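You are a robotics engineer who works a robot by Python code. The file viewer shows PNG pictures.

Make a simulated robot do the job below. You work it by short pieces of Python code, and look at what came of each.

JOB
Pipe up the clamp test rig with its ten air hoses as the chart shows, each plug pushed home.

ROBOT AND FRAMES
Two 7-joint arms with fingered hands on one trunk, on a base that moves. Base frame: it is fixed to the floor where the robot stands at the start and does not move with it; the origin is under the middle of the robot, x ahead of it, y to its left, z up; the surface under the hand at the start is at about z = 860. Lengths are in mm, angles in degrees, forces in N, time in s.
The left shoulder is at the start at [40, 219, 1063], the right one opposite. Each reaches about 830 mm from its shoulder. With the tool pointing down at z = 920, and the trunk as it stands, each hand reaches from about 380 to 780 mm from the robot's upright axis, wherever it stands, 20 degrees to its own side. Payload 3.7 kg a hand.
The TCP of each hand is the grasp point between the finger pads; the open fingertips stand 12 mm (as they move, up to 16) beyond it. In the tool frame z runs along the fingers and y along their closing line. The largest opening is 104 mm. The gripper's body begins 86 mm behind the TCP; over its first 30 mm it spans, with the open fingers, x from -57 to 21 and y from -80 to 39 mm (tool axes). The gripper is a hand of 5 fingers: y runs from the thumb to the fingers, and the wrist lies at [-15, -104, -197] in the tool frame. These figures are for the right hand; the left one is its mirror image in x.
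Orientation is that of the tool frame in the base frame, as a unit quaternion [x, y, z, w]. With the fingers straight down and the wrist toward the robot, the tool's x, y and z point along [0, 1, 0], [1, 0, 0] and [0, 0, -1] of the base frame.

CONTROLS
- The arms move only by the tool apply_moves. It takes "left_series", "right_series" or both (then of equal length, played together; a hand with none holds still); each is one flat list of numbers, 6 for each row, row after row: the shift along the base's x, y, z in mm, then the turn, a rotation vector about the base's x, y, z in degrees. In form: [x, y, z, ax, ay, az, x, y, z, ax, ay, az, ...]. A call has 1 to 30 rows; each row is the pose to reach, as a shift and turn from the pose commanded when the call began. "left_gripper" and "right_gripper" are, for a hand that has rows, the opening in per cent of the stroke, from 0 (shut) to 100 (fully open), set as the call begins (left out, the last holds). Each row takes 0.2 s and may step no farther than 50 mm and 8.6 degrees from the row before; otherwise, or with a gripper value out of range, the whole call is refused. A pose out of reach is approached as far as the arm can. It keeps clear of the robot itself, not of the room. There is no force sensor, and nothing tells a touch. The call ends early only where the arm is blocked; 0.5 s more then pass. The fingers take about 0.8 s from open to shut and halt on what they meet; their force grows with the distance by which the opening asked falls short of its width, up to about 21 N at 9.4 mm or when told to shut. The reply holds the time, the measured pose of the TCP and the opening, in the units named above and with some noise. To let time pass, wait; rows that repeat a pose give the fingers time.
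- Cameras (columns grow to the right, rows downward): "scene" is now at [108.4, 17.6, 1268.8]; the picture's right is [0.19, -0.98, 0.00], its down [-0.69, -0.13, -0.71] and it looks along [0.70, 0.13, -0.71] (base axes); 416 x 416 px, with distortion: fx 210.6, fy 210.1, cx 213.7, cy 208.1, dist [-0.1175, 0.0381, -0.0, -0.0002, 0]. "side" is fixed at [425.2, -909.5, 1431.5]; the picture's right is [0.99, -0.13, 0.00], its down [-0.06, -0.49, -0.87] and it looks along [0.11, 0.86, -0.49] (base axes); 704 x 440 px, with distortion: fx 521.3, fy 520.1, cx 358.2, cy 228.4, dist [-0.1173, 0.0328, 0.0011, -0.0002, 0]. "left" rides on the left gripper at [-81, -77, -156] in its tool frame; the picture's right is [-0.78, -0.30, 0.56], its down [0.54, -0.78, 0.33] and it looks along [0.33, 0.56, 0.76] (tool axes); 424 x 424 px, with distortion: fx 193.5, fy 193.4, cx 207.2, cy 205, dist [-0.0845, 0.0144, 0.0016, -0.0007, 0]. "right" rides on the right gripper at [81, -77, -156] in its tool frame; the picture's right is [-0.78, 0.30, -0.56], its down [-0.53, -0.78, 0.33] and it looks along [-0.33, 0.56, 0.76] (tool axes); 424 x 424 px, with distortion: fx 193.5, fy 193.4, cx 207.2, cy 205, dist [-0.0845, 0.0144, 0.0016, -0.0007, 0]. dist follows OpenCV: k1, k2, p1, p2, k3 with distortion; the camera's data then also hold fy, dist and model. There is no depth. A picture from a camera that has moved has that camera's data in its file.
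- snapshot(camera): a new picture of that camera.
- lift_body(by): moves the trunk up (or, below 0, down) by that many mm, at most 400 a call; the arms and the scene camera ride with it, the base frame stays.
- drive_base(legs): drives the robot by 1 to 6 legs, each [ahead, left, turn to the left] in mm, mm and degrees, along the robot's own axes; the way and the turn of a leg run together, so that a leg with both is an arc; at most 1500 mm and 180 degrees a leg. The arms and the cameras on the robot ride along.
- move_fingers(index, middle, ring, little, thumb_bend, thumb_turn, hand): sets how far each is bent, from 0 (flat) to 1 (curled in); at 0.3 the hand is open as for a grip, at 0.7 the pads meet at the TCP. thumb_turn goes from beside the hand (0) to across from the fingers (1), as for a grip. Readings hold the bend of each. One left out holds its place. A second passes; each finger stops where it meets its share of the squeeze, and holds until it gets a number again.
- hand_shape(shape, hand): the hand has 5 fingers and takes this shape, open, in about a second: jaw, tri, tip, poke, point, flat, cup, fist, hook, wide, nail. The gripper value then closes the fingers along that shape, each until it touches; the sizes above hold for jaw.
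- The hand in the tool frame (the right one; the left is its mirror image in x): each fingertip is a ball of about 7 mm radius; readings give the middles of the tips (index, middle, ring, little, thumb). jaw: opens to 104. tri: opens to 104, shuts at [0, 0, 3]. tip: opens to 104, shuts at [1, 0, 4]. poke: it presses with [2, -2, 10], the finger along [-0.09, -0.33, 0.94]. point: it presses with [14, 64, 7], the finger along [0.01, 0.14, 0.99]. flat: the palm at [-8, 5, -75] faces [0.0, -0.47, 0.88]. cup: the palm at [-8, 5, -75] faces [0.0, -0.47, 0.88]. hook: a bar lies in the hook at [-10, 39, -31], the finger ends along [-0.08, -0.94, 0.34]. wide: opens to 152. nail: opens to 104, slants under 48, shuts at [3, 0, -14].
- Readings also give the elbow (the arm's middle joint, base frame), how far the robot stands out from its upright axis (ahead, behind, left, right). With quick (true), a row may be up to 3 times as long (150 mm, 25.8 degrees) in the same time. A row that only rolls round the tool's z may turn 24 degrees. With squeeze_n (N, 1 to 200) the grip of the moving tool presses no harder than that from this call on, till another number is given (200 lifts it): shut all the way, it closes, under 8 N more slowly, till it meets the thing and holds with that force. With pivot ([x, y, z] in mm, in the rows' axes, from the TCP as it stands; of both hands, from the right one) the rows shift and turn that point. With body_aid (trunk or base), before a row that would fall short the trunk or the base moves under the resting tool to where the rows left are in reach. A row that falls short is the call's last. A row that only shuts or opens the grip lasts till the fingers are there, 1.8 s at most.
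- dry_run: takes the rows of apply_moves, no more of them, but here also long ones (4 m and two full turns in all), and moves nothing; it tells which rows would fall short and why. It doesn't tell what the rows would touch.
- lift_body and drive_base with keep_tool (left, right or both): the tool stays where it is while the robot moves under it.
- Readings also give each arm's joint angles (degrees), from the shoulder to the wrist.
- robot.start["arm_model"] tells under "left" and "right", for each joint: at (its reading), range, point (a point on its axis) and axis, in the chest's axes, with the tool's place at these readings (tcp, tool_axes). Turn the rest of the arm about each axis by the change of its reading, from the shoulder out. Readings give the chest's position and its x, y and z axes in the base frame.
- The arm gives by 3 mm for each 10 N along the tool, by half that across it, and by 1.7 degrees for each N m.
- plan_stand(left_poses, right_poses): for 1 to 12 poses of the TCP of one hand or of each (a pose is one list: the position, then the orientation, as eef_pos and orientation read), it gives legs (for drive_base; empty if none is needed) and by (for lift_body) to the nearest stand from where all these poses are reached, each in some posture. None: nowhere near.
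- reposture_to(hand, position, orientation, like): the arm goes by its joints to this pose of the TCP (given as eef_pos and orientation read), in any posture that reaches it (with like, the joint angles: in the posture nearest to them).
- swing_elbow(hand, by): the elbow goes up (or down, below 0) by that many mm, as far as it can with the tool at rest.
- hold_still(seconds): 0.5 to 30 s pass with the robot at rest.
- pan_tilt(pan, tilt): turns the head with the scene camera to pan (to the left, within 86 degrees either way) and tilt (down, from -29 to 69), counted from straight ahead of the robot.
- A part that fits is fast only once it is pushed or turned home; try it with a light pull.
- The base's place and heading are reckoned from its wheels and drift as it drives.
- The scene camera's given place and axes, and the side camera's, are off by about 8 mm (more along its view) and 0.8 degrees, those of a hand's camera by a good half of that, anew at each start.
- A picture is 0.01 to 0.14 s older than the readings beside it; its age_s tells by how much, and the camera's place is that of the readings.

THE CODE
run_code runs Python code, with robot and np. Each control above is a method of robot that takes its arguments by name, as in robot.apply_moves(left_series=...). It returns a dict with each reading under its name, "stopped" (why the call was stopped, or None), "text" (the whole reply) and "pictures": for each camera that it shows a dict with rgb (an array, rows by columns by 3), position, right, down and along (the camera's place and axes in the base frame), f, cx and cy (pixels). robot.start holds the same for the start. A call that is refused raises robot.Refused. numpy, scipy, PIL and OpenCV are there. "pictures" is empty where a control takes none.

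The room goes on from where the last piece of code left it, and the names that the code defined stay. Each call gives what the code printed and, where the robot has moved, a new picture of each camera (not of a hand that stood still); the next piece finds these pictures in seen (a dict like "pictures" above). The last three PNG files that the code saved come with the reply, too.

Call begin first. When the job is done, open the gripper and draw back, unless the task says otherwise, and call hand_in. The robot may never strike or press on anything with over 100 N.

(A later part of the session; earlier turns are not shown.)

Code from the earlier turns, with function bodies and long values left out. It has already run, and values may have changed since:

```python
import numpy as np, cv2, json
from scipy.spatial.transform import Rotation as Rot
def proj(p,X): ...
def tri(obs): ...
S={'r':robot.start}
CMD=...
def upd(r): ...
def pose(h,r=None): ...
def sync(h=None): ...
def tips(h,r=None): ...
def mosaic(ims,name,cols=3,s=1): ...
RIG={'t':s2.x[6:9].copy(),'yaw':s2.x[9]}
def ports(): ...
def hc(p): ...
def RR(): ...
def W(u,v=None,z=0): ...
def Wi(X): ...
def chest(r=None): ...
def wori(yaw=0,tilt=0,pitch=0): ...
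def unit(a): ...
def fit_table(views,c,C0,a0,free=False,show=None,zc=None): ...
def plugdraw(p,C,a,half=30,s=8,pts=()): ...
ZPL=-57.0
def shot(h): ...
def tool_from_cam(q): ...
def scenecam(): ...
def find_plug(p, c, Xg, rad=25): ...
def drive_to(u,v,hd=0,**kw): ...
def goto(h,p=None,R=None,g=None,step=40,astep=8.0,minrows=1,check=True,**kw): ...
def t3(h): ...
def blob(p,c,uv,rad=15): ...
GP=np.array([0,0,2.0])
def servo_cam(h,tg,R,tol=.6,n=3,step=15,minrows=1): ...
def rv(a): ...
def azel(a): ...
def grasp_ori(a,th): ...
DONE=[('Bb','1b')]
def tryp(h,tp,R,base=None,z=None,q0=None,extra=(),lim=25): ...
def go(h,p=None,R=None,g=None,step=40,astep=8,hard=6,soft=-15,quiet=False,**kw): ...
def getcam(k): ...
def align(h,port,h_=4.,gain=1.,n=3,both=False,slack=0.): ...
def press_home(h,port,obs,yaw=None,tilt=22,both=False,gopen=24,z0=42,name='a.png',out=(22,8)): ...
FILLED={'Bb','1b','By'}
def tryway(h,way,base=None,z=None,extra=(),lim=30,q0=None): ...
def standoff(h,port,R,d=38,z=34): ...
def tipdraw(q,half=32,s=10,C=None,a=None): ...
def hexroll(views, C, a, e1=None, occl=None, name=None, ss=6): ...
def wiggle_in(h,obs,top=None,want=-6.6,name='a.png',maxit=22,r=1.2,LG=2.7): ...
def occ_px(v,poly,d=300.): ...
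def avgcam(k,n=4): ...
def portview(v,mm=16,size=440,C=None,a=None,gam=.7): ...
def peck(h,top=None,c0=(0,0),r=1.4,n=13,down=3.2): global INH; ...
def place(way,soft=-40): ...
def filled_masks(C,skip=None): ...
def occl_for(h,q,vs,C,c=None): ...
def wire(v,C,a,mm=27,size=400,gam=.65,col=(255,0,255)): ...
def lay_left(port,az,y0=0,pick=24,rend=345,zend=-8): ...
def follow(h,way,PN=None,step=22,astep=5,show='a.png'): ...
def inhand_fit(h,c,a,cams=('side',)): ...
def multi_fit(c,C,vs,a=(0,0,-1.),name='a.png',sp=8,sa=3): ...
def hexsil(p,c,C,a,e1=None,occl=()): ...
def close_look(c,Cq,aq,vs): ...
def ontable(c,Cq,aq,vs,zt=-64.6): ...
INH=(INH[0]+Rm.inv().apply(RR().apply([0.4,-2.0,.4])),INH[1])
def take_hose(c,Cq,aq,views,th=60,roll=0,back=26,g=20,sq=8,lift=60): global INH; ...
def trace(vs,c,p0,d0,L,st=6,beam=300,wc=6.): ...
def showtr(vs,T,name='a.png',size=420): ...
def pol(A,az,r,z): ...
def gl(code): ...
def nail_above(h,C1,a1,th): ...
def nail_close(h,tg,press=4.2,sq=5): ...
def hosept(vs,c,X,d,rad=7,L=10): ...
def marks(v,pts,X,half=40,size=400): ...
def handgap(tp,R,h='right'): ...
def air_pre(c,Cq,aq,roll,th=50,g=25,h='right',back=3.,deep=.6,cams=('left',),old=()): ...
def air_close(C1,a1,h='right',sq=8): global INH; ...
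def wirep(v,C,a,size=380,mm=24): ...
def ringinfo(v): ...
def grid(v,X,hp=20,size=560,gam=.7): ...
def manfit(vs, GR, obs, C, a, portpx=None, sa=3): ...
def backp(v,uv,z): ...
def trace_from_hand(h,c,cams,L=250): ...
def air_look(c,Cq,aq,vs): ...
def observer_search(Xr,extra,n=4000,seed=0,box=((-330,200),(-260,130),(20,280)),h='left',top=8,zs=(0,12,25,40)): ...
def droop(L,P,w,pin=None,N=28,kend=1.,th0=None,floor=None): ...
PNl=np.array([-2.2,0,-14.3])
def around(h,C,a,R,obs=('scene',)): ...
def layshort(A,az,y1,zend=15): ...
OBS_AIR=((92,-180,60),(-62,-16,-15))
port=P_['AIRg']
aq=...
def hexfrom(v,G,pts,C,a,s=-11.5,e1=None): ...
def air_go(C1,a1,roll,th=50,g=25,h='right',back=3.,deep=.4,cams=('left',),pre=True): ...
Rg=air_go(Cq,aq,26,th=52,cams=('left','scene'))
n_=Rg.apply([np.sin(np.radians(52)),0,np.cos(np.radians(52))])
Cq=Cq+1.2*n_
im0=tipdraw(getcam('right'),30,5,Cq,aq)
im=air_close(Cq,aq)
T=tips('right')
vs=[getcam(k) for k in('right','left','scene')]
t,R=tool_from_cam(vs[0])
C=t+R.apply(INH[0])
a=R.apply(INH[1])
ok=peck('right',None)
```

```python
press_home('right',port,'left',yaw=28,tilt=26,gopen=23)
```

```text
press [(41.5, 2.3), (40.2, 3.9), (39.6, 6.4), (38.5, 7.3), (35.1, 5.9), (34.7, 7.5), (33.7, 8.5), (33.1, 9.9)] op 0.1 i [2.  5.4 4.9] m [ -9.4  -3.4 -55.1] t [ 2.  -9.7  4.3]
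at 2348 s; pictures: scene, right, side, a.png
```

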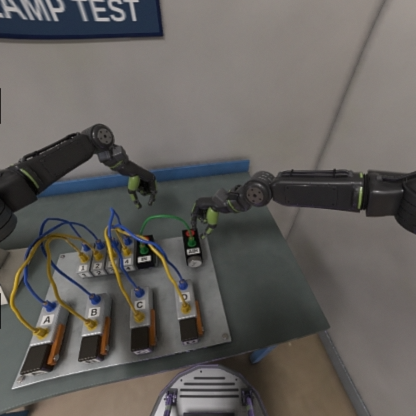

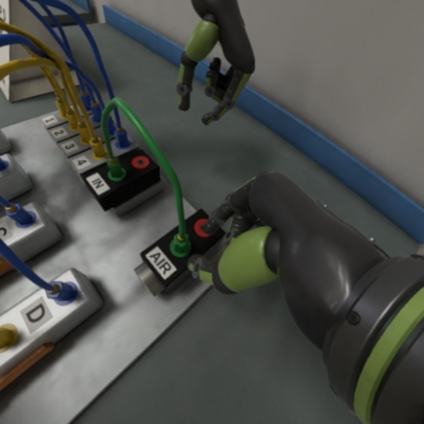

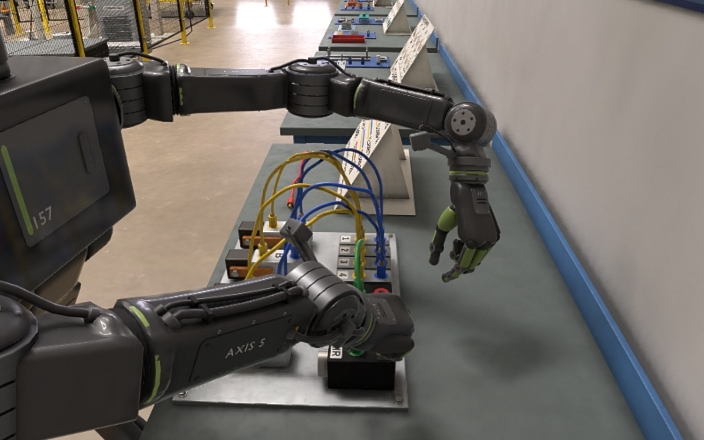

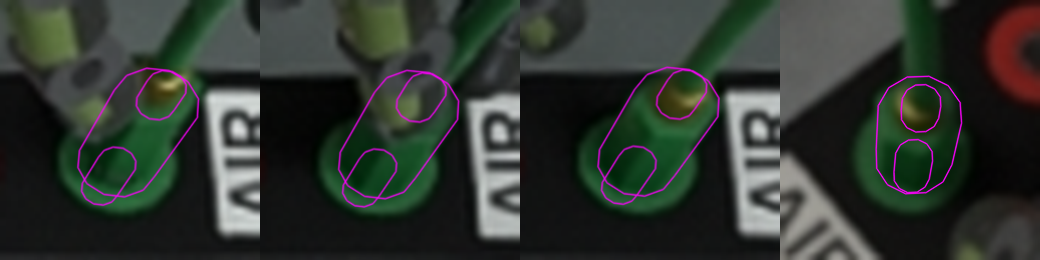

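```python
FILLED.add('AIRg'); DONE.append(('INg','AIRg'))
go('right',W(-30,-400,110),wori(20,20),step=20,soft=-40); go('right',W(-100,-540,200),wori(5,10))
go('left',W(100,-185,180),wori(*OBS_AIR[1]),step=25); go('left',W(50,-140,290),wori(-40,-18,-5)); go('left',W(-20,-20,300),wori(-20,-20))
drive_to(-540,-199,10)
upd(robot.lift_body(by=float(1190-chest()[0][2]))); sync()
print(Wi(pose('left')[0]),Wi(pose('right')[0]))
go('right',W(20,-400,110),wori(40,25))
go('left',W(-215,215,240),wori(0,-5))
upd(robot.hand_shape(shape='nail',hand='left')); sync(); goto('left',g=24,minrows=4)
cams=[scenecam(),hc(shot('right'))]
for v in cams: print(ringinfo(v))
```

```text
base [-539.  -198.7   10.3]
[-170.2  207.   275.3] [ -48.7 -306.7  178.2]
[('INr', None), ('AIRr', (1.42, [2.470542315487093, 4.30057746720608], 12.7))]
[('INr', (0.32, [1.6180105090205956, 1.0223577450455885], 13.2)), ('AIRr', (0.11, [1.9681941584102012, 1.5203547020102872], 12.7))]
at 2366 s; pictures: scene, right, left, side
```

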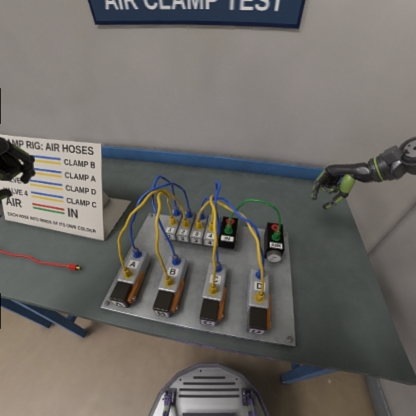

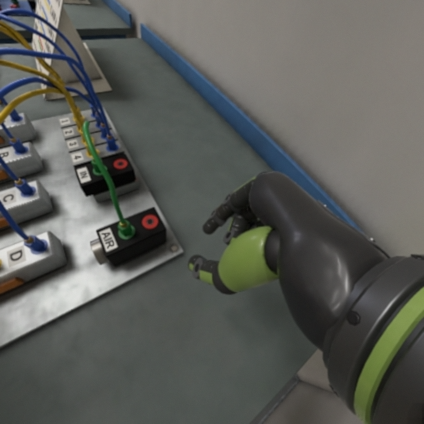

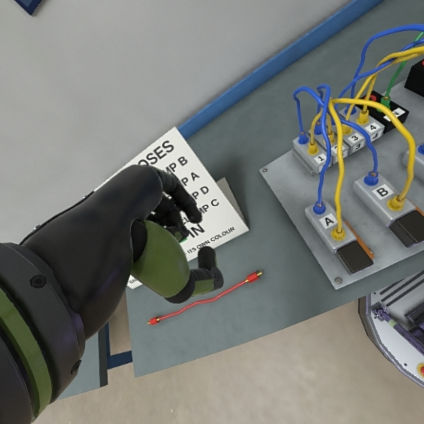

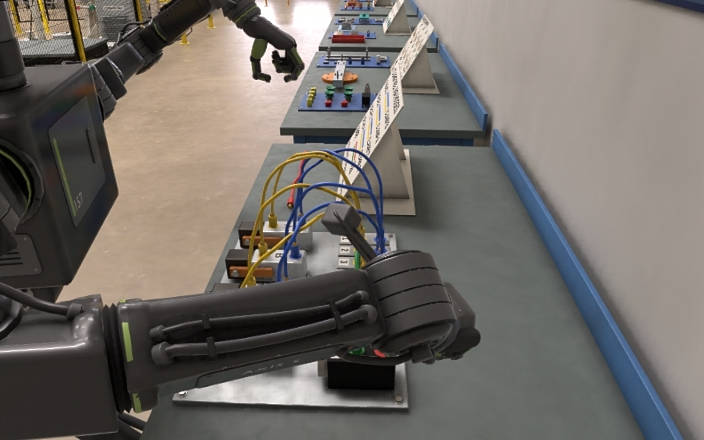

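```python
RIG['t']=RIG['t']+RR().apply([1.8,1.3,0]); P_=ports(); COL='r'; port=P_['INr']
go('left',W(-228,228,40),wori(0,8),step=25)
q=hc(shot('left')); Cg=find_plug(q,'r',W(-215,258,ZPL),18); C0,a0_,e,x=fit_table([q],'r',Cg,RR().apply([0,-1,0])); print(Wi(C0),azel(a0_),e); im0=plugdraw(q,C0,a0_,30,6)
assert abs(azel(a0_)[0]+90)<25 and np.linalg.norm(Wi(C0)[:2]-[-215,258])<25
Rp=wori(azel(a0_)[0]+90,8); go('left',C0-Rp.apply(PNl)+[0,0,32],Rp,step=20)
p=shot('left'); q=hc(p); S['off']['left']=np.clip(CMD['left'][0]-p['avg'][0],-3,3); im1=plugdraw(q,C0,a0_,30,6)
tg,im=nail_above('left',C0,a0_,8); mosaic([im0,im1,im],'a.png',3)
```

```text
[-214.9  261.9  -57. ] (np.float64(-84.6), np.float64(0.0)) 0.14698137099612194
at 2371 s; pictures: scene, left, side, a.png
```

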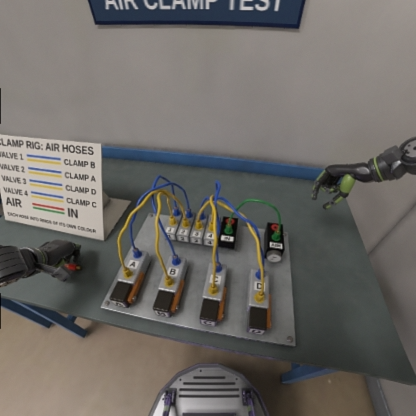

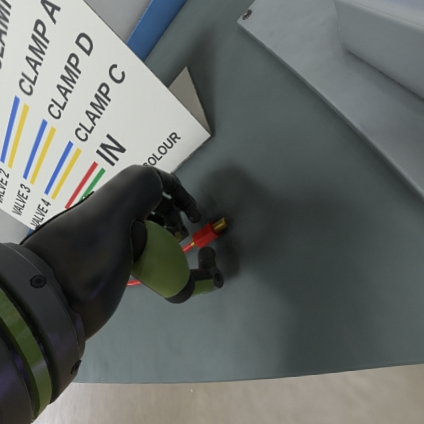

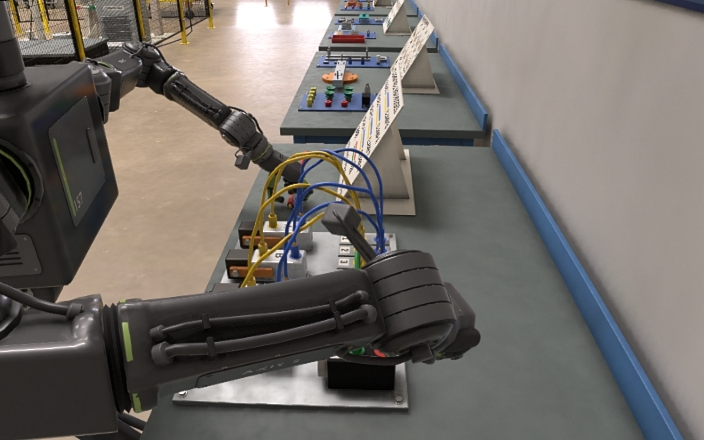

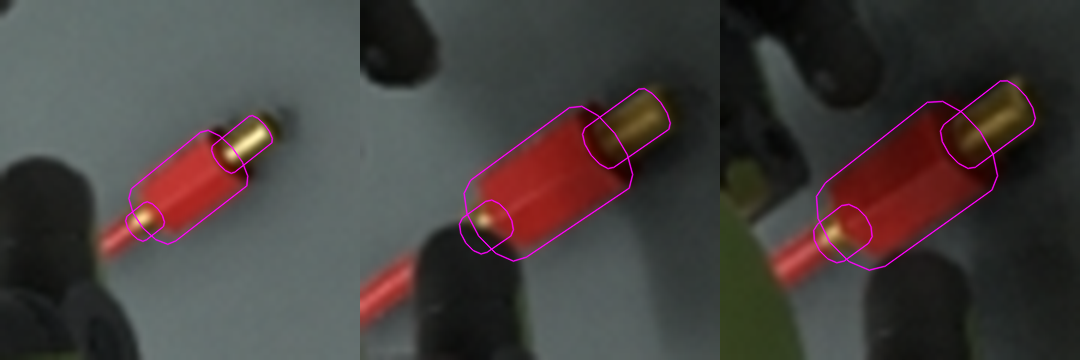

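```python
im=nail_close('left',tg)
wayL=[(-214,266,-15,4,4),(-212,280,60,3,-15),(-208,295,160,0,-40),(-204,285,280,0,-62),(-195,225,400,0,-70)]
follow('left',wayL,step=12,astep=3)
go('right',W(110,-420,130),wori(50,25))
way2=[(-185,170,520,0,-72),(-150,90,575,0,-72),(-60,-90,578,0,-72),(25,-225,565,0,-72)]
tryway('left',way2+[(30,-235,470,0,-72),(30,-235,368,0,-72),(0,-168,325,0,-72)],q0=S['r']['left_joint angles'])
follow('left',way2,step=10,astep=3,show=None)
```

```text
down [-1.1  1.3  2.6] -2.7
op 13.8 i [ -2.8  13.1 -14.9] m [  9.5  -2.8 -52.7] t [ -3.1 -15.  -15.5]
op 12.7 i [ -3.5  13.1 -13.9] m [  8.2  -3.4 -58.2] t [ -3.7 -14.6 -14.9]
27.7 27.7 27.7 25.5 27.6 
(-185, 170, 520, 0, -72) clear [112, 69, -60, 77, 138, -80, 48]
(-150, 90, 575, 0, -72) clear [118, 56, -61, 75, 131, -75, 58]
(-60, -90, 578, 0, -72) clear [120, 33, -69, 74, 120, -56, 70]
(25, -225, 565, 0, -72) clear [119, 8, -72, 50, 116, -50, 66]
(30, -235, 470, 0, -72) clear [111, 15, -79, 68, 109, -37, 74]
(30, -235, 368, 0, -72) clear [104, 20, -87, 81, 100, -24, 81]
(0, -168, 325, 0, -72) clear [100, 34, -87, 94, 100, -22, 78]
27.6 27.1 27.1 27.1
at 2402 s; pictures: scene, right, left, side, a.png
```

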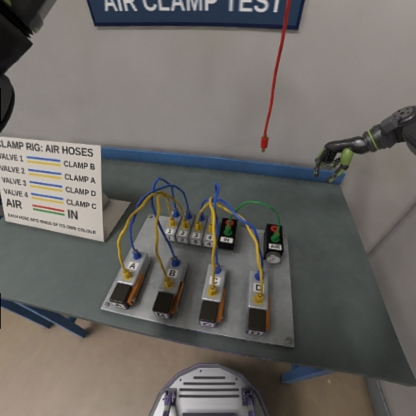

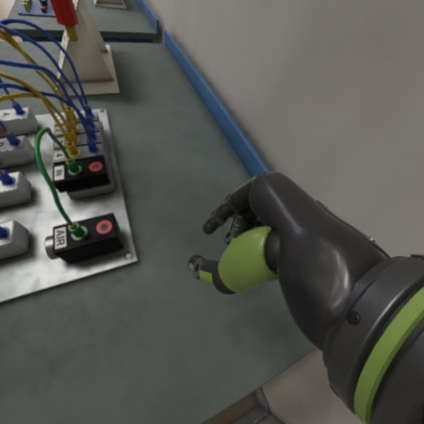

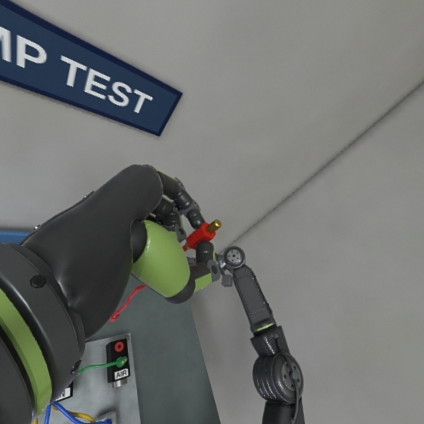

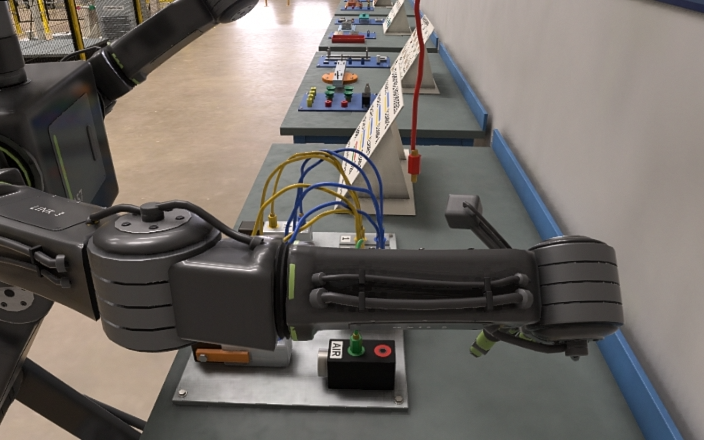

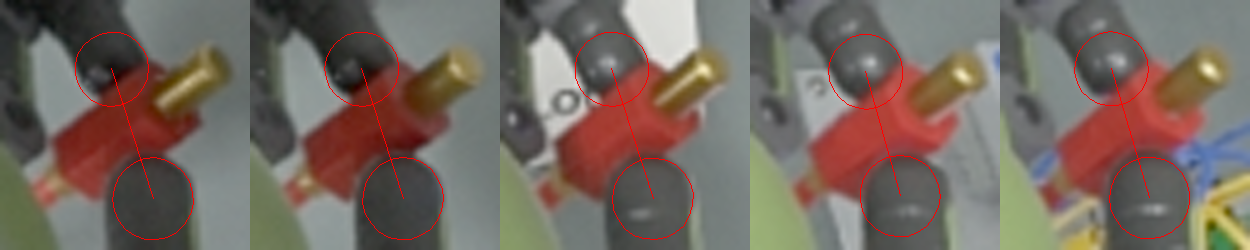

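```python
upd(robot.hold_still(seconds=3))
follow('left',[(35,-232,470,0,-72),(38,-232,368,0,-72)],step=8,astep=3,show=None)
go('right',W(100,-330,165),wori(45,0),step=20)
upd(robot.hold_still(seconds=22))
X0=W(39,-228,61); vs=[getcam(k) for k in('right','scene','side')]
X,e=tri([(v,blob(v,'r',proj(v,X0)[0],r_)) for v,r_ in zip(vs,(14,7,10))]); print(Wi(X),e)
C,a=multi_fit('r',X,vs,sp=4); print(Wi(C))
```

```text
27.2 26.3 
[  38.4 -228.9   50.5] [2.7 2.8 3.5]
tip-port [ 40.5 -59.1  33.2] lean [2.2 4.5] 0.249 [2, 0, 2]
[  39.6 -229.    57.1]
at 2438 s; pictures: scene, right, left, side, a.png
```

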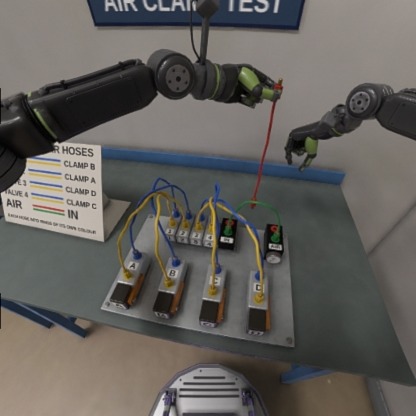

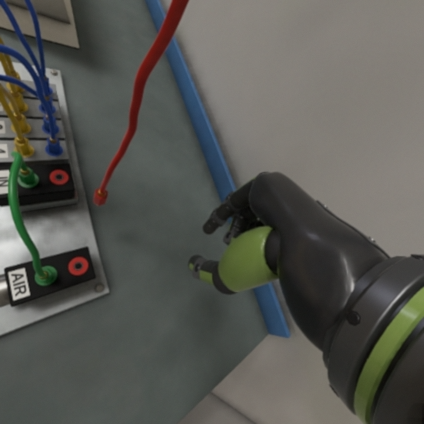

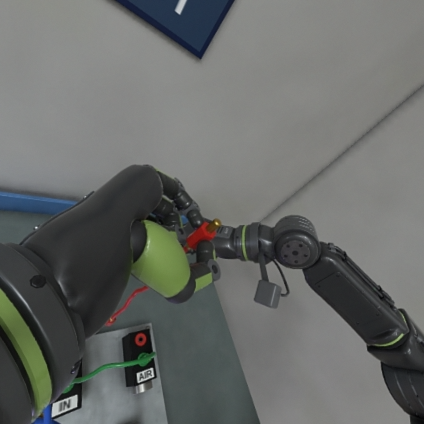

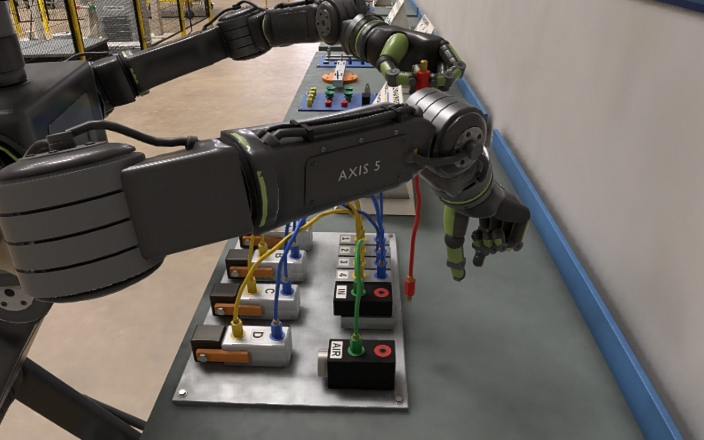

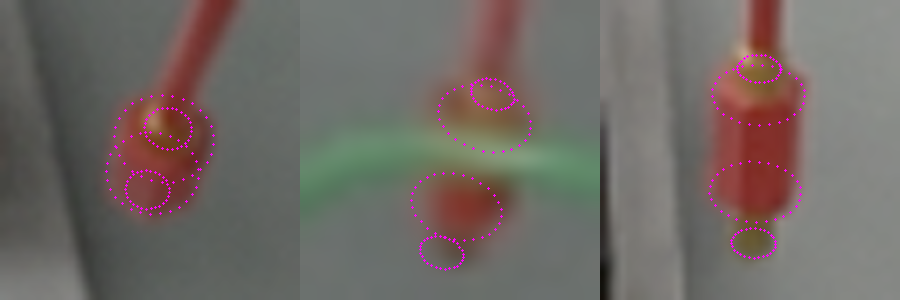

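```python
sd=avgcam('side'); v1=vs[0]; C=C+[0,0,2]
RRh=wori(60,26); go('right',standoff('right',C,RRh,60,25),RRh,step=15); go('right',standoff('right',C,RRh,36,-5),RRh,step=12); upd(robot.hold_still(seconds=1))
v0=avgcam('right'); VS=[v0,sd,v1]; GS=[grid(v,C,hp) for v,hp in zip(VS,(24,24,20))]; mosaic([g[0] for g in GS],'a.png',3)
hexsil(v0,'r',C,a); hexroll([v0],C,a)
```

```text
outline: flat at -15.0 ratio 1.21 [1.1, 1.1, 1.0, 1.0, 1.0, 1.0, 1.1, 1.1, 1.2, 1.2, 1.2, 1.2]
flat at -27.0 [(-27.0, 5.4)]
at 2442 s; pictures: scene, right, side, a.png
```

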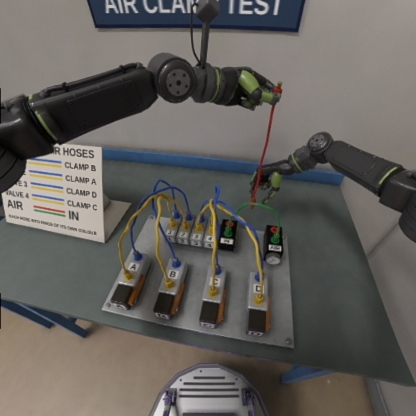

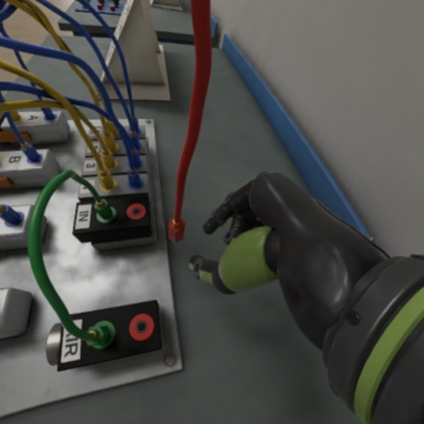

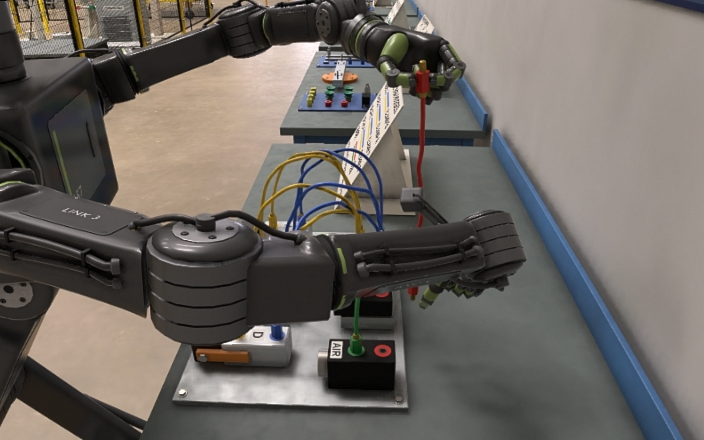

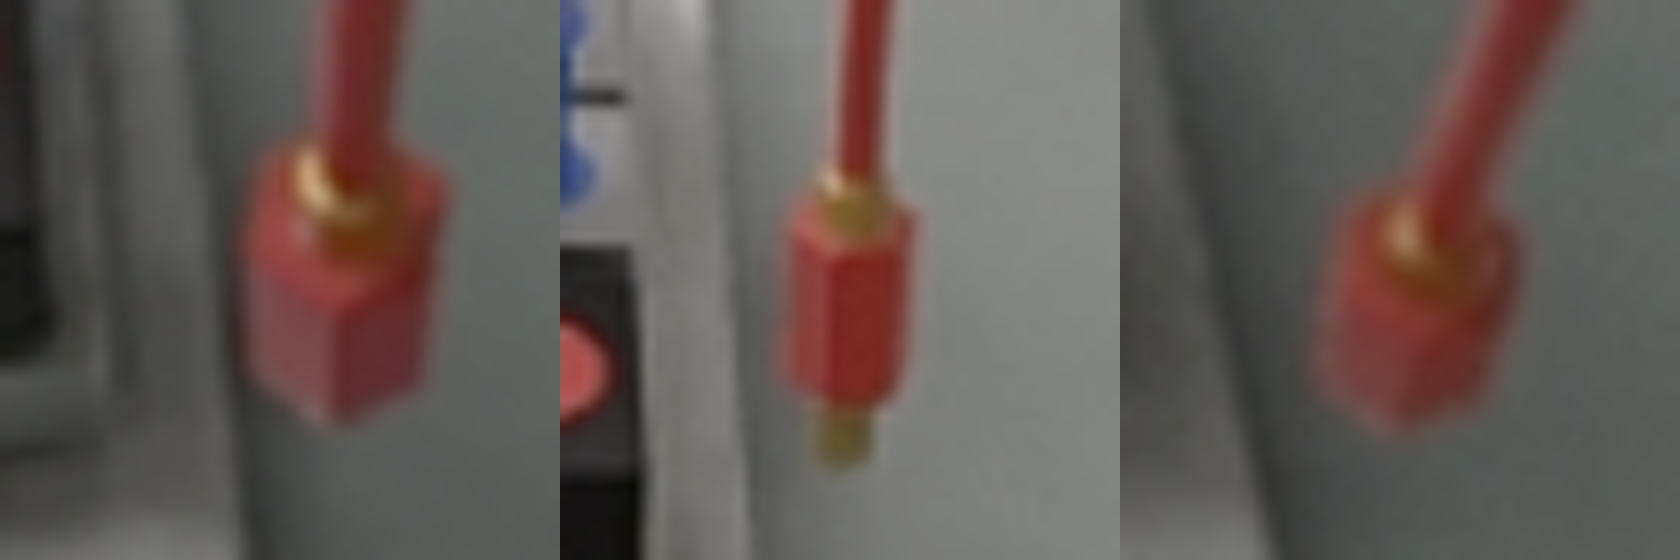

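```python
C,a=manfit(VS,GS,[(0,-11.5,347,216,1),(0,11.5,338,340,.7),(1,-11.5,293,222,1),(1,11.5,285,378,.7),(1,24,282,452,1),(2,-11.5,310,258,.7),(2,11.5,282,350,.4)],C,np.array([0,0,-1.])); print(Wi(C))
hexfrom(VS[0],GS[0],[(245,250),(333,306),(432,275),(448,182),(362,125),(265,160)],C,a,e1=RR().apply([1,0,0]))
for yaw in(50,56,62,68):
    R=wori(yaw,26); print(yaw,'INr',tryp('right',P_['INr']+[0,0,17]-R.apply(GP),R,q0=S['r']['right_joint angles'],lim=40),'| here',tryp('right',C-R.apply(GP),R,q0=S['r']['right_joint angles'],lim=40))
```

```text
shifts {} C-port [ 42.  -59.7  56.9] tip [ 41.2 -60.4  33. ] lean [-2.1 -1.7] res [-4.9  0.9 -4.3  0.3  5.   1.1  2.1 -0.5  1.7  0.2  3.8 -2.1  1.4 -1.  -0.8  0.5]
[  42.  -227.7   56.9]
radii [8.8 8.2 8.5 8.8 8.6 8.3] flat at -15.2 quality 1.0
50 INr INgAIRg:wrist12 j4=81 | here clear j4=72
56 INr INgAIRg:wrist21 Cb4b:palmA40 j4=76 | here clear j4=67
62 INr INgAIRg:wrist30 Cb4b:palmA36 j4=71 | here clear j4=61
68 INr Cb4b:knuck32 INgAIRg:wrist39 j4=66 | here clear j4=54
at 2442 s; pictures: none, as the robot has not moved
```

```python
print([v.get('fit') for v in VS])
tryway('left',[(38,-232,368,13,-72),(0,-168,322,13,-72)],q0=S['r']['left_joint angles'])
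go('right',standoff('right',C,RRh,60,25),RRh,step=12); go('right',W(100,-330,165),wori(45,0),step=15)
follow('left',[(38,-232,368,13,-72)],step=5,astep=1.5,show=None)
upd(robot.hold_still(seconds=25))
ims=[]
for i in range(4):
    sd=getcam('side'); ims.append(grid(sd,C,24,280)[0]); upd(robot.hold_still(seconds=.5))
sd=avgcam('side'); v1=avgcam('right')
RRh=wori(58,26); go('right',standoff('right',C,RRh,60,25),RRh,step=12); go('right',standoff('right',C,RRh,38,-5),RRh,step=8); upd(robot.hold_still(seconds=1))
v0=avgcam('right'); VS=[v0,sd,v1]; GS=[grid(v,C,hp) for v,hp in zip(VS,(24,24,20))]; mosaic([g[0] for g in GS],'a.png',3)
ims.append(grid(getcam('side'),C,24,280)[0]); mosaic(ims,'b.png',5); print([v.get('fit') for v in VS])
```

```text
[(2, array([-0. ,  0.8,  0.1, -0.2,  0.1,  0.1]), np.float64(0.08887269669621883)), (2, array([-0.2, -0.3,  0.4, -0. ,  0. ,  0. ]), np.float64(0.01062533285725336)), (2, array([-0. ,  0.4,  0.2, -0.1,  0. ,  0. ]), np.float64(0.06550955392932852))]
(38, -232, 368, 13, -72) clear [115, 20, -101, 89, 59, -22, 136]
(0, -168, 322, 13, -72) clear [109, 34, -100, 104, 47, -23, 141]
26.6 
[(2, array([-0.4,  0.8, -0.1, -0.1,  0. ,  0.1]), np.float64(0.07024068403699994)), (2, array([-0.1, -0.3,  0.4, -0. , -0. ,  0. ]), np.float64(0.010481201919927314)), (2, array([ 1.1,  0.6, -0.1, -0.1,  0.1, -0. ]), np.float64(0.06525912167252444))]
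at 2481 s; pictures: scene, right, left, side, a.png, b.png
```

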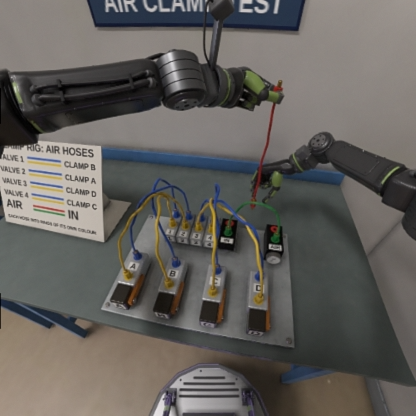

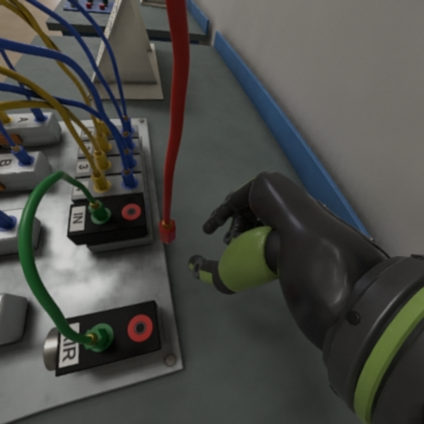

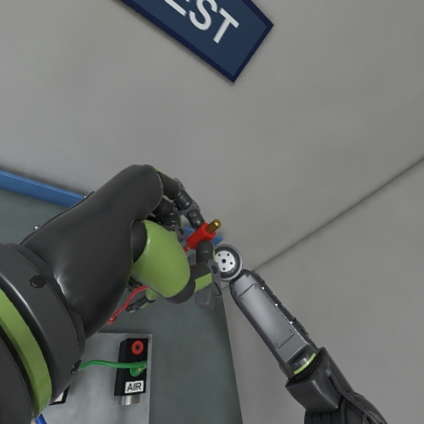

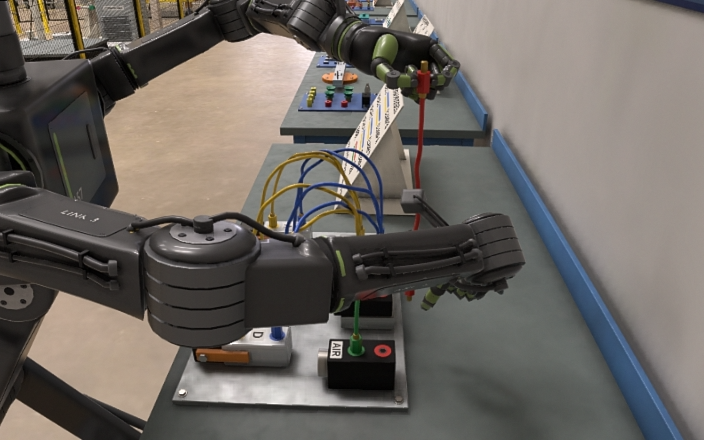

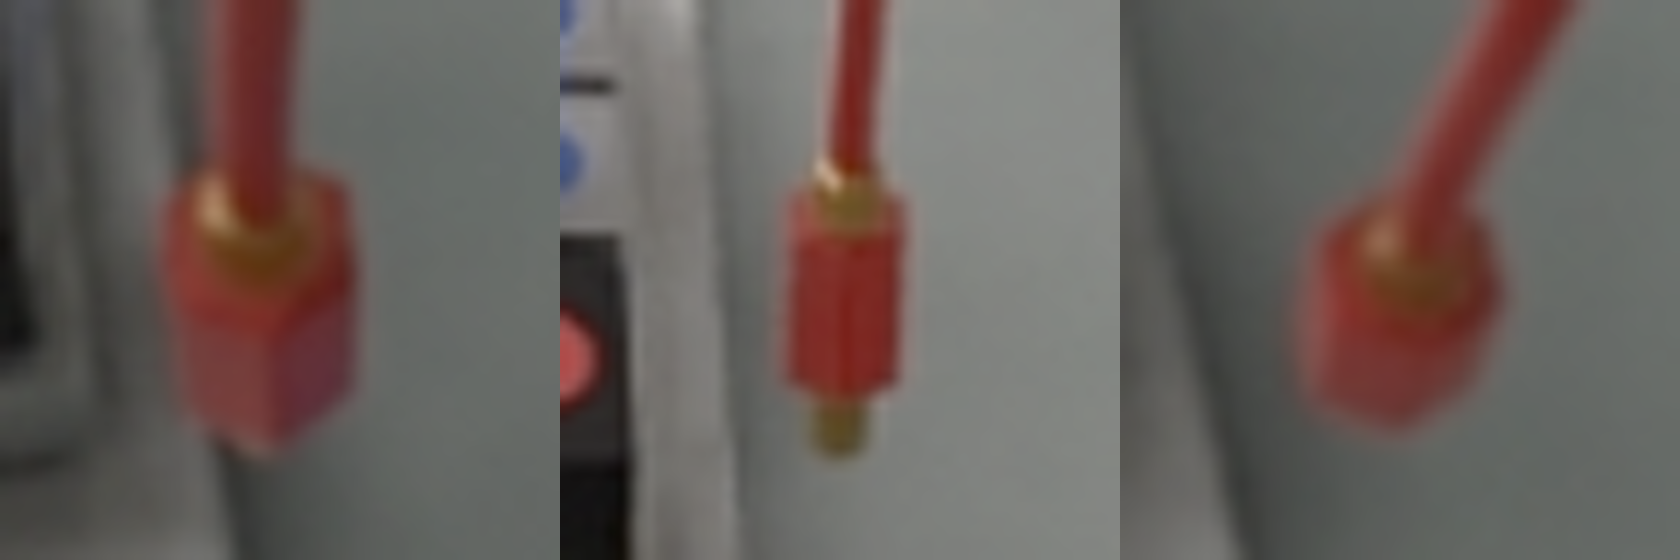

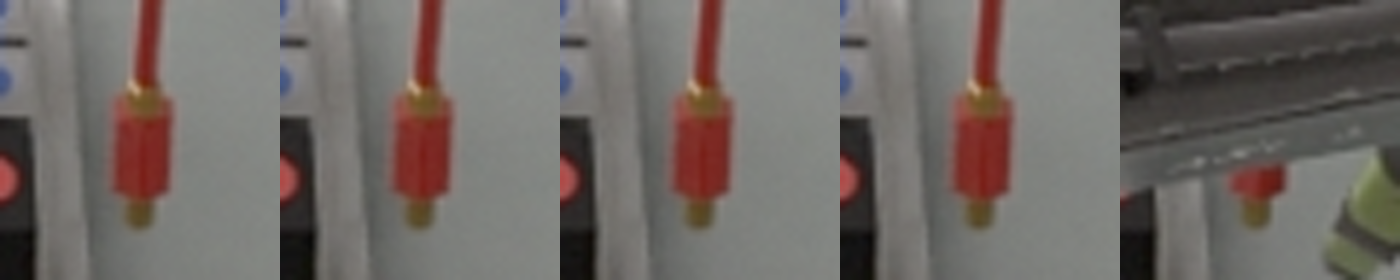

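```python
C,a=manfit(VS,GS,[(0,-11.5,260,241,1),(0,11.5,268,360,.7),(1,-11.5,287,214,1),(1,11.5,282,372,.7),(1,24,278,445,1),(2,-11.5,292,275,.7),(2,11.5,265,355,.4)],C,np.array([0,0,-1.])); print(Wi(C))
hexfrom(VS[0],GS[0],[(165,205),(172,295),(262,335),(355,280),(348,185),(255,145)],C,a,e1=RR().apply([1,0,0]))
around('right',C,a,RRh,obs=('side',))
```

```text
shifts {} C-port [ 39.9 -61.6  58. ] tip [ 40.6 -62.2  34. ] lean [ 1.7 -1.4] res [ 0.6  0.2  0.8  0.3 -0.7  0.7 -0.5 -1.  -0.5 -0.3 -0.5 -0.8  0.1  0.2  0.5  0.5]
[  39.9 -229.6   58. ]
radii [8.1 8.1 8.2 8.3 8.4 8.6] flat at -4.7 quality 0.99
[ 0.  -0.1  1.2] 2
at 2486 s; pictures: scene, right, side, a.png
```

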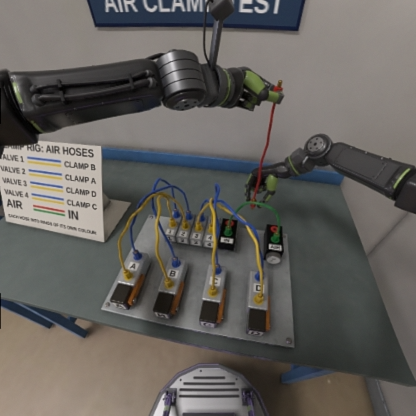

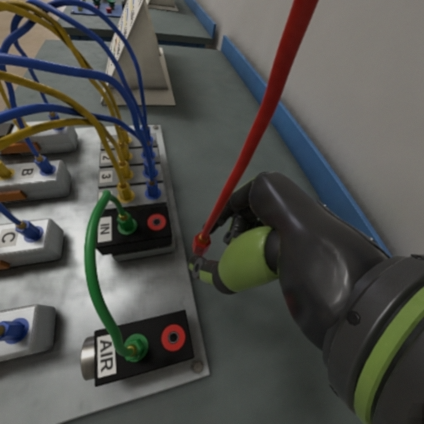

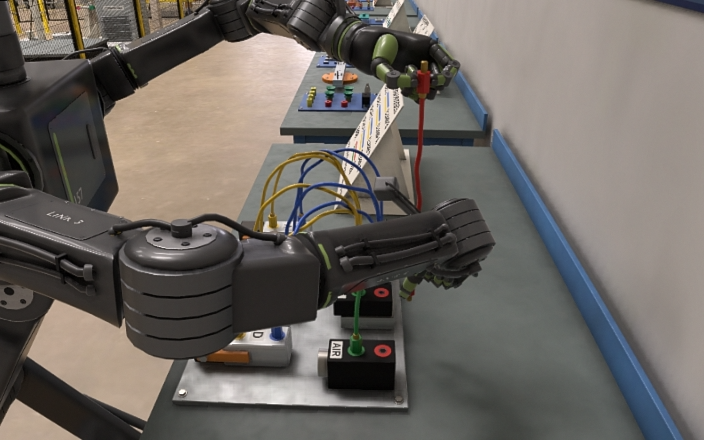

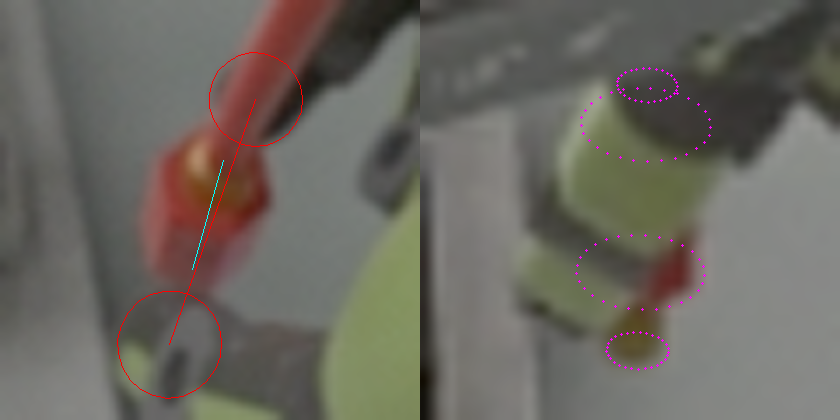

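```python
dl=unit(RRh.apply([1,0,0])*[1,1,0]); C=C+.5*dl
goto('right',CMD['right'][0]+1.4*dl+[0,0,.8],minrows=2); im0=tipdraw(getcam('right'),30,5,C,a)
im=air_close(C,a,'right'); T=tips('right'); print('d',np.linalg.norm(T[0]-T[4]))
align('right',port,34,.7,both=True,n=1)
align('right',port,9,0,both=True)
vs=[getcam(k) for k in('right','scene','side')]; t,R=tool_from_cam(vs[0]); C=t+R.apply(INH[0]); a=R.apply(INH[1]); print(rv(C+24*a-port),rv(a)*57.3,t3('left'),[(v.get('fit') or [0])[0] for v in vs])
mosaic([im0,im,wire(vs[0],C,a,size=300)]+[wirep(v,C,a,300,30) for v in vs[1:]],'a.png',5)
```

```text
op 11.4 i [ 1.4 13.2  4.4] m [ -8.   -3.2 -56.3] t [  0.4 -10.8   3.2]
(array([-0.7,  1.2,  5.1]), array([-0.5, -0. ,  0.9]))
d 24.050779613143522
[ 0.1 -0.   9. ] [  0.5  -0.7 -57.3] op 10.8 i [ -3.   12.2 -12.5] m [  7.8  -2.7 -53.3] t [ -2.2 -14.6 -15.6] [1, 0, 2]
at 2493 s; pictures: scene, right, left, side, a.png
```

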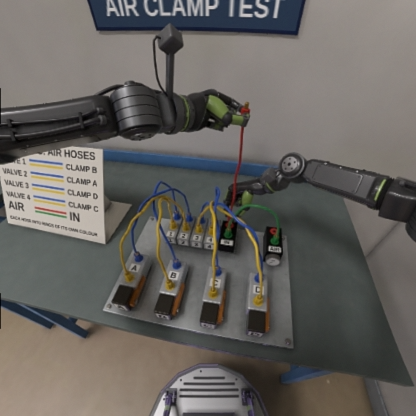

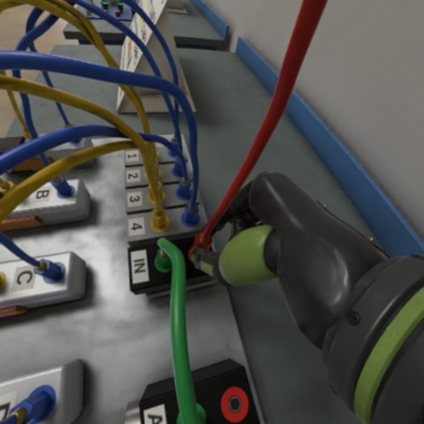

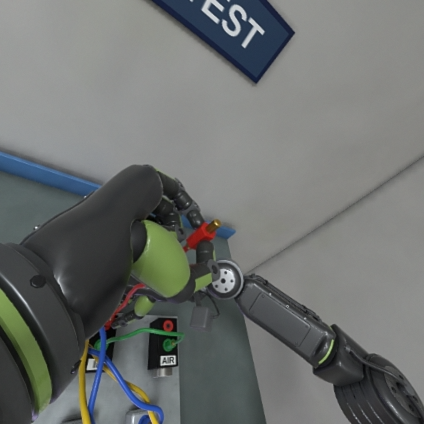

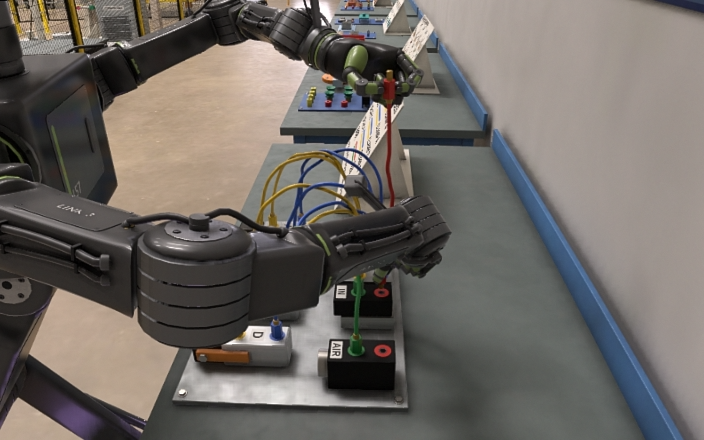

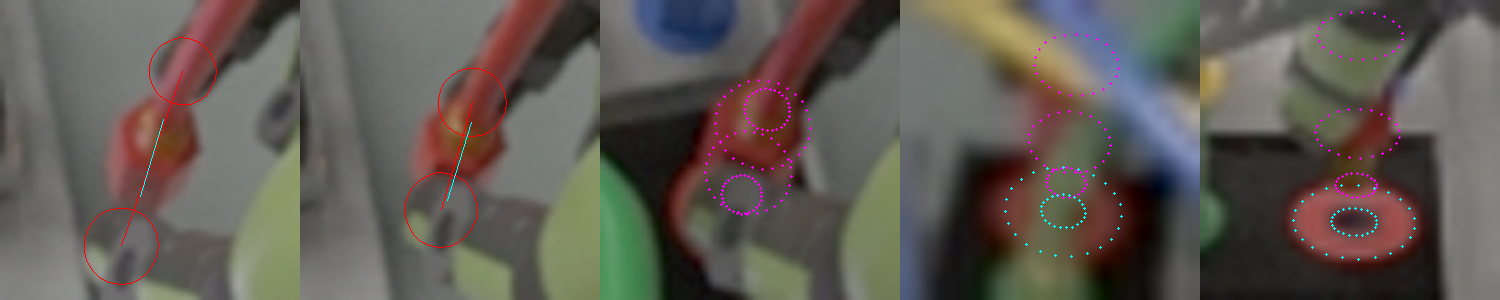

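```python
align('right',port,3,0,both=True,slack=.5)
ok=peck('right','left',c0=(.8,0))
if ok: print(wiggle_in('right',('side',),top='left'))
```

```text
peck IN [0.7 0.1]->[ 1.1 -0.6 -2.5] d25
in: [-0.3  0.7 -3.6] l1.0 d25.0 | [ 0.2  0.2 -4.7] l1.6 d25.0 | [-0.  -0.4 -5.6] l1.8 d25.2 | [-0.1 -0.3 -6.6] l1.7 d25.2 | [ 0.  -0.4 -6.6] l2.7 d25.2
(-6.6, 2.7, 25.2)
at 2501 s; pictures: scene, right, left, side, a.png
```

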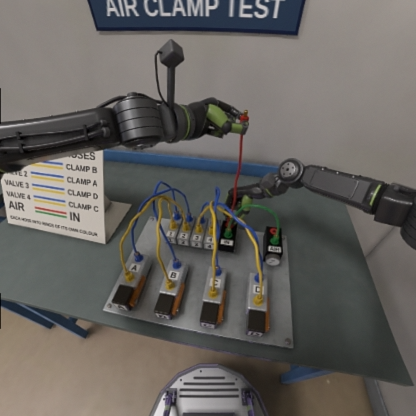

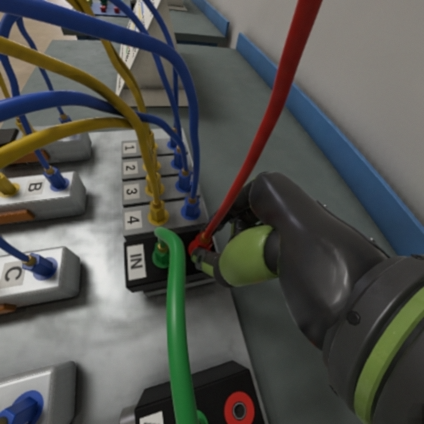

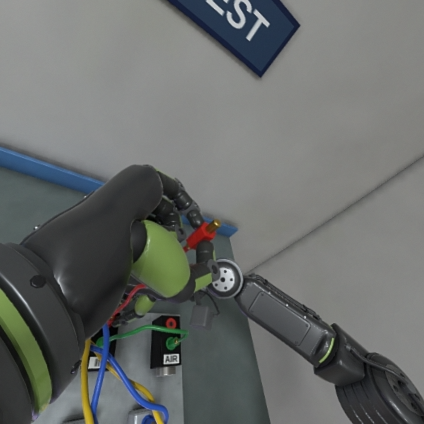

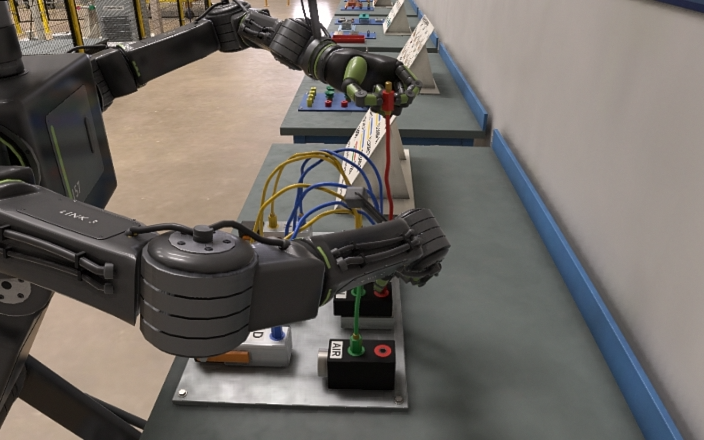

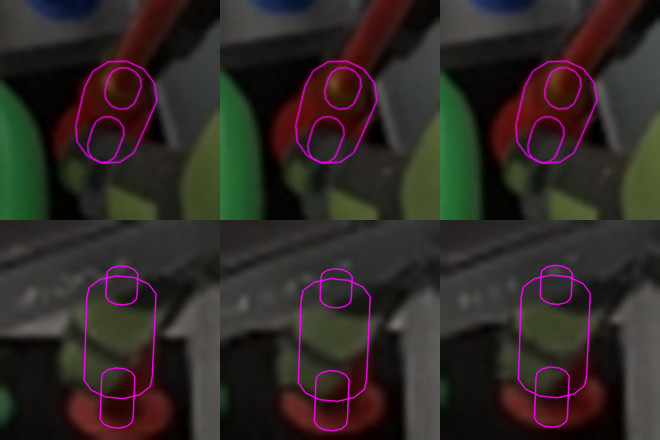

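```python
press_home('right',port,'side',yaw=57,tilt=26,both=True,gopen=23)
A=Wi(P_['INr']); qL=S['r']['left_joint angles']
def layshort2(A,az,y0,y1,zend=15):
    return [(*pol(A,az,r,z),y0+(y1-y0)*f,t_) for r,z,f,t_ in((50,300,.2,-62),(110,265,.5,-48),(170,200,.8,-30),(208,125,1,-14),(226,60,1,-2),(228,zend,1,4))]
for base,az,y1 in(((-520,-260,-12),-75,8),((-505,-260,-15),-72,10)):
    print(base,az); tryway('left',layshort2(A,az,10,y1)[1:],base=base,z=1215,q0=qL)
```

```text
press [(43.4, 4.5), (42.2, 6.2), (41.1, 8.1), (40.0, 9.0), (39.7, 10.7), (39.0, 12.0)] op 0.0 i [1.4 7.8 5.3] m [ -9.2  -4.  -53.7] t [ 1.8 -7.9  4. ]
(-520, -260, -12) -75
(28, -274, 265, 9, -48) clear [118, 50, -110, 116, 59, -45, 123]
(44, -332, 200, 8, -30) clear [116, 30, -114, 103, 64, -54, 117]
(54, -369, 125, 8, -14) clear [110, 14, -118, 89, 69, -60, 110]
(58, -386, 60, 8, -2) clear [104, 2, -122, 75, 72, -64, 103]
(59, -388, 15, 8, 4) clear [98, -3, -125, 67, 72, -66, 99]
(-505, -260, -15) -72
(34, -273, 265, 10, -48) clear [117, 55, -107, 121, 57, -50, 125]
(53, -330, 200, 10, -30) clear [115, 35, -111, 108, 61, -59, 120]
(64, -366, 125, 10, -14) clear [109, 19, -116, 93, 66, -65, 113]
(70, -383, 60, 10, -2) clear [103, 7, -120, 80, 69, -69, 107]
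(70, -385, 15, 10, 4) clear [98, 2, -123, 72, 69, -70, 103]
at 2514 s; pictures: scene, right, left, side, a.png
```

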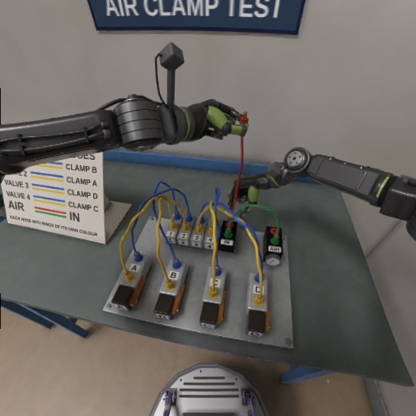

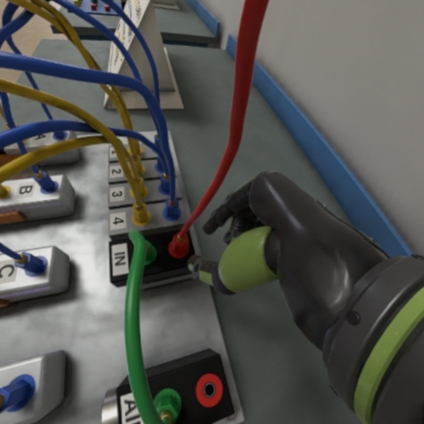

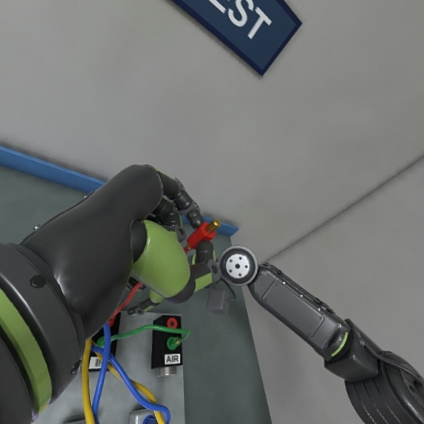

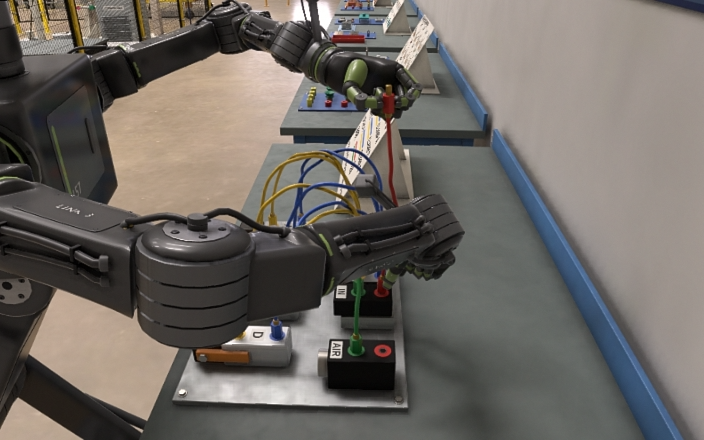

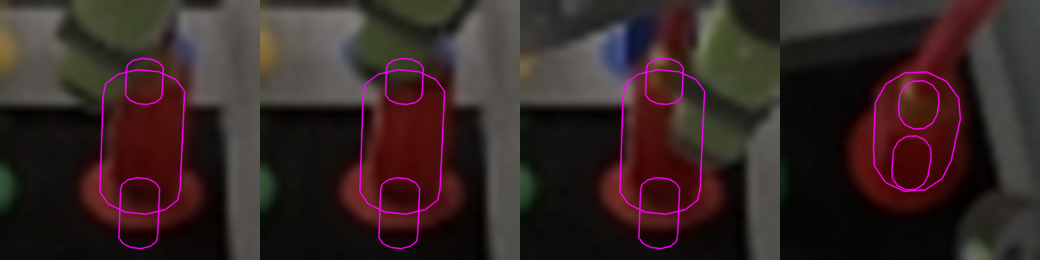

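```python
t,R=pose('left'); print('top plug',Wi(t+R.apply(PNl)),'port',Wi(port))
go('right',CMD['right'][0]+RRh.apply([-25,0,-10]),step=12,soft=-40)
vs=[avgcam(k) for k in('right','side')]; X=port+[0,0,17]
GS=[grid(v,X,hp) for v,hp in zip(vs,(28,26))]; mosaic([g[0] for g in GS]+[wire(vs[0],port+[0,0,12],np.array([0,0,-1.]),size=560)],'a.png',3); print([v.get('fit') for v in vs])
```

```text
top plug [   0.6 -172.5  320.5] port [  -0. -168.    0.]
[(1, array([-0.1,  0.3, -0.3, -0. , -0. ,  0. ]), np.float64(0.008263381875281481)), None]
at 2515 s; pictures: scene, right, side, a.png
```

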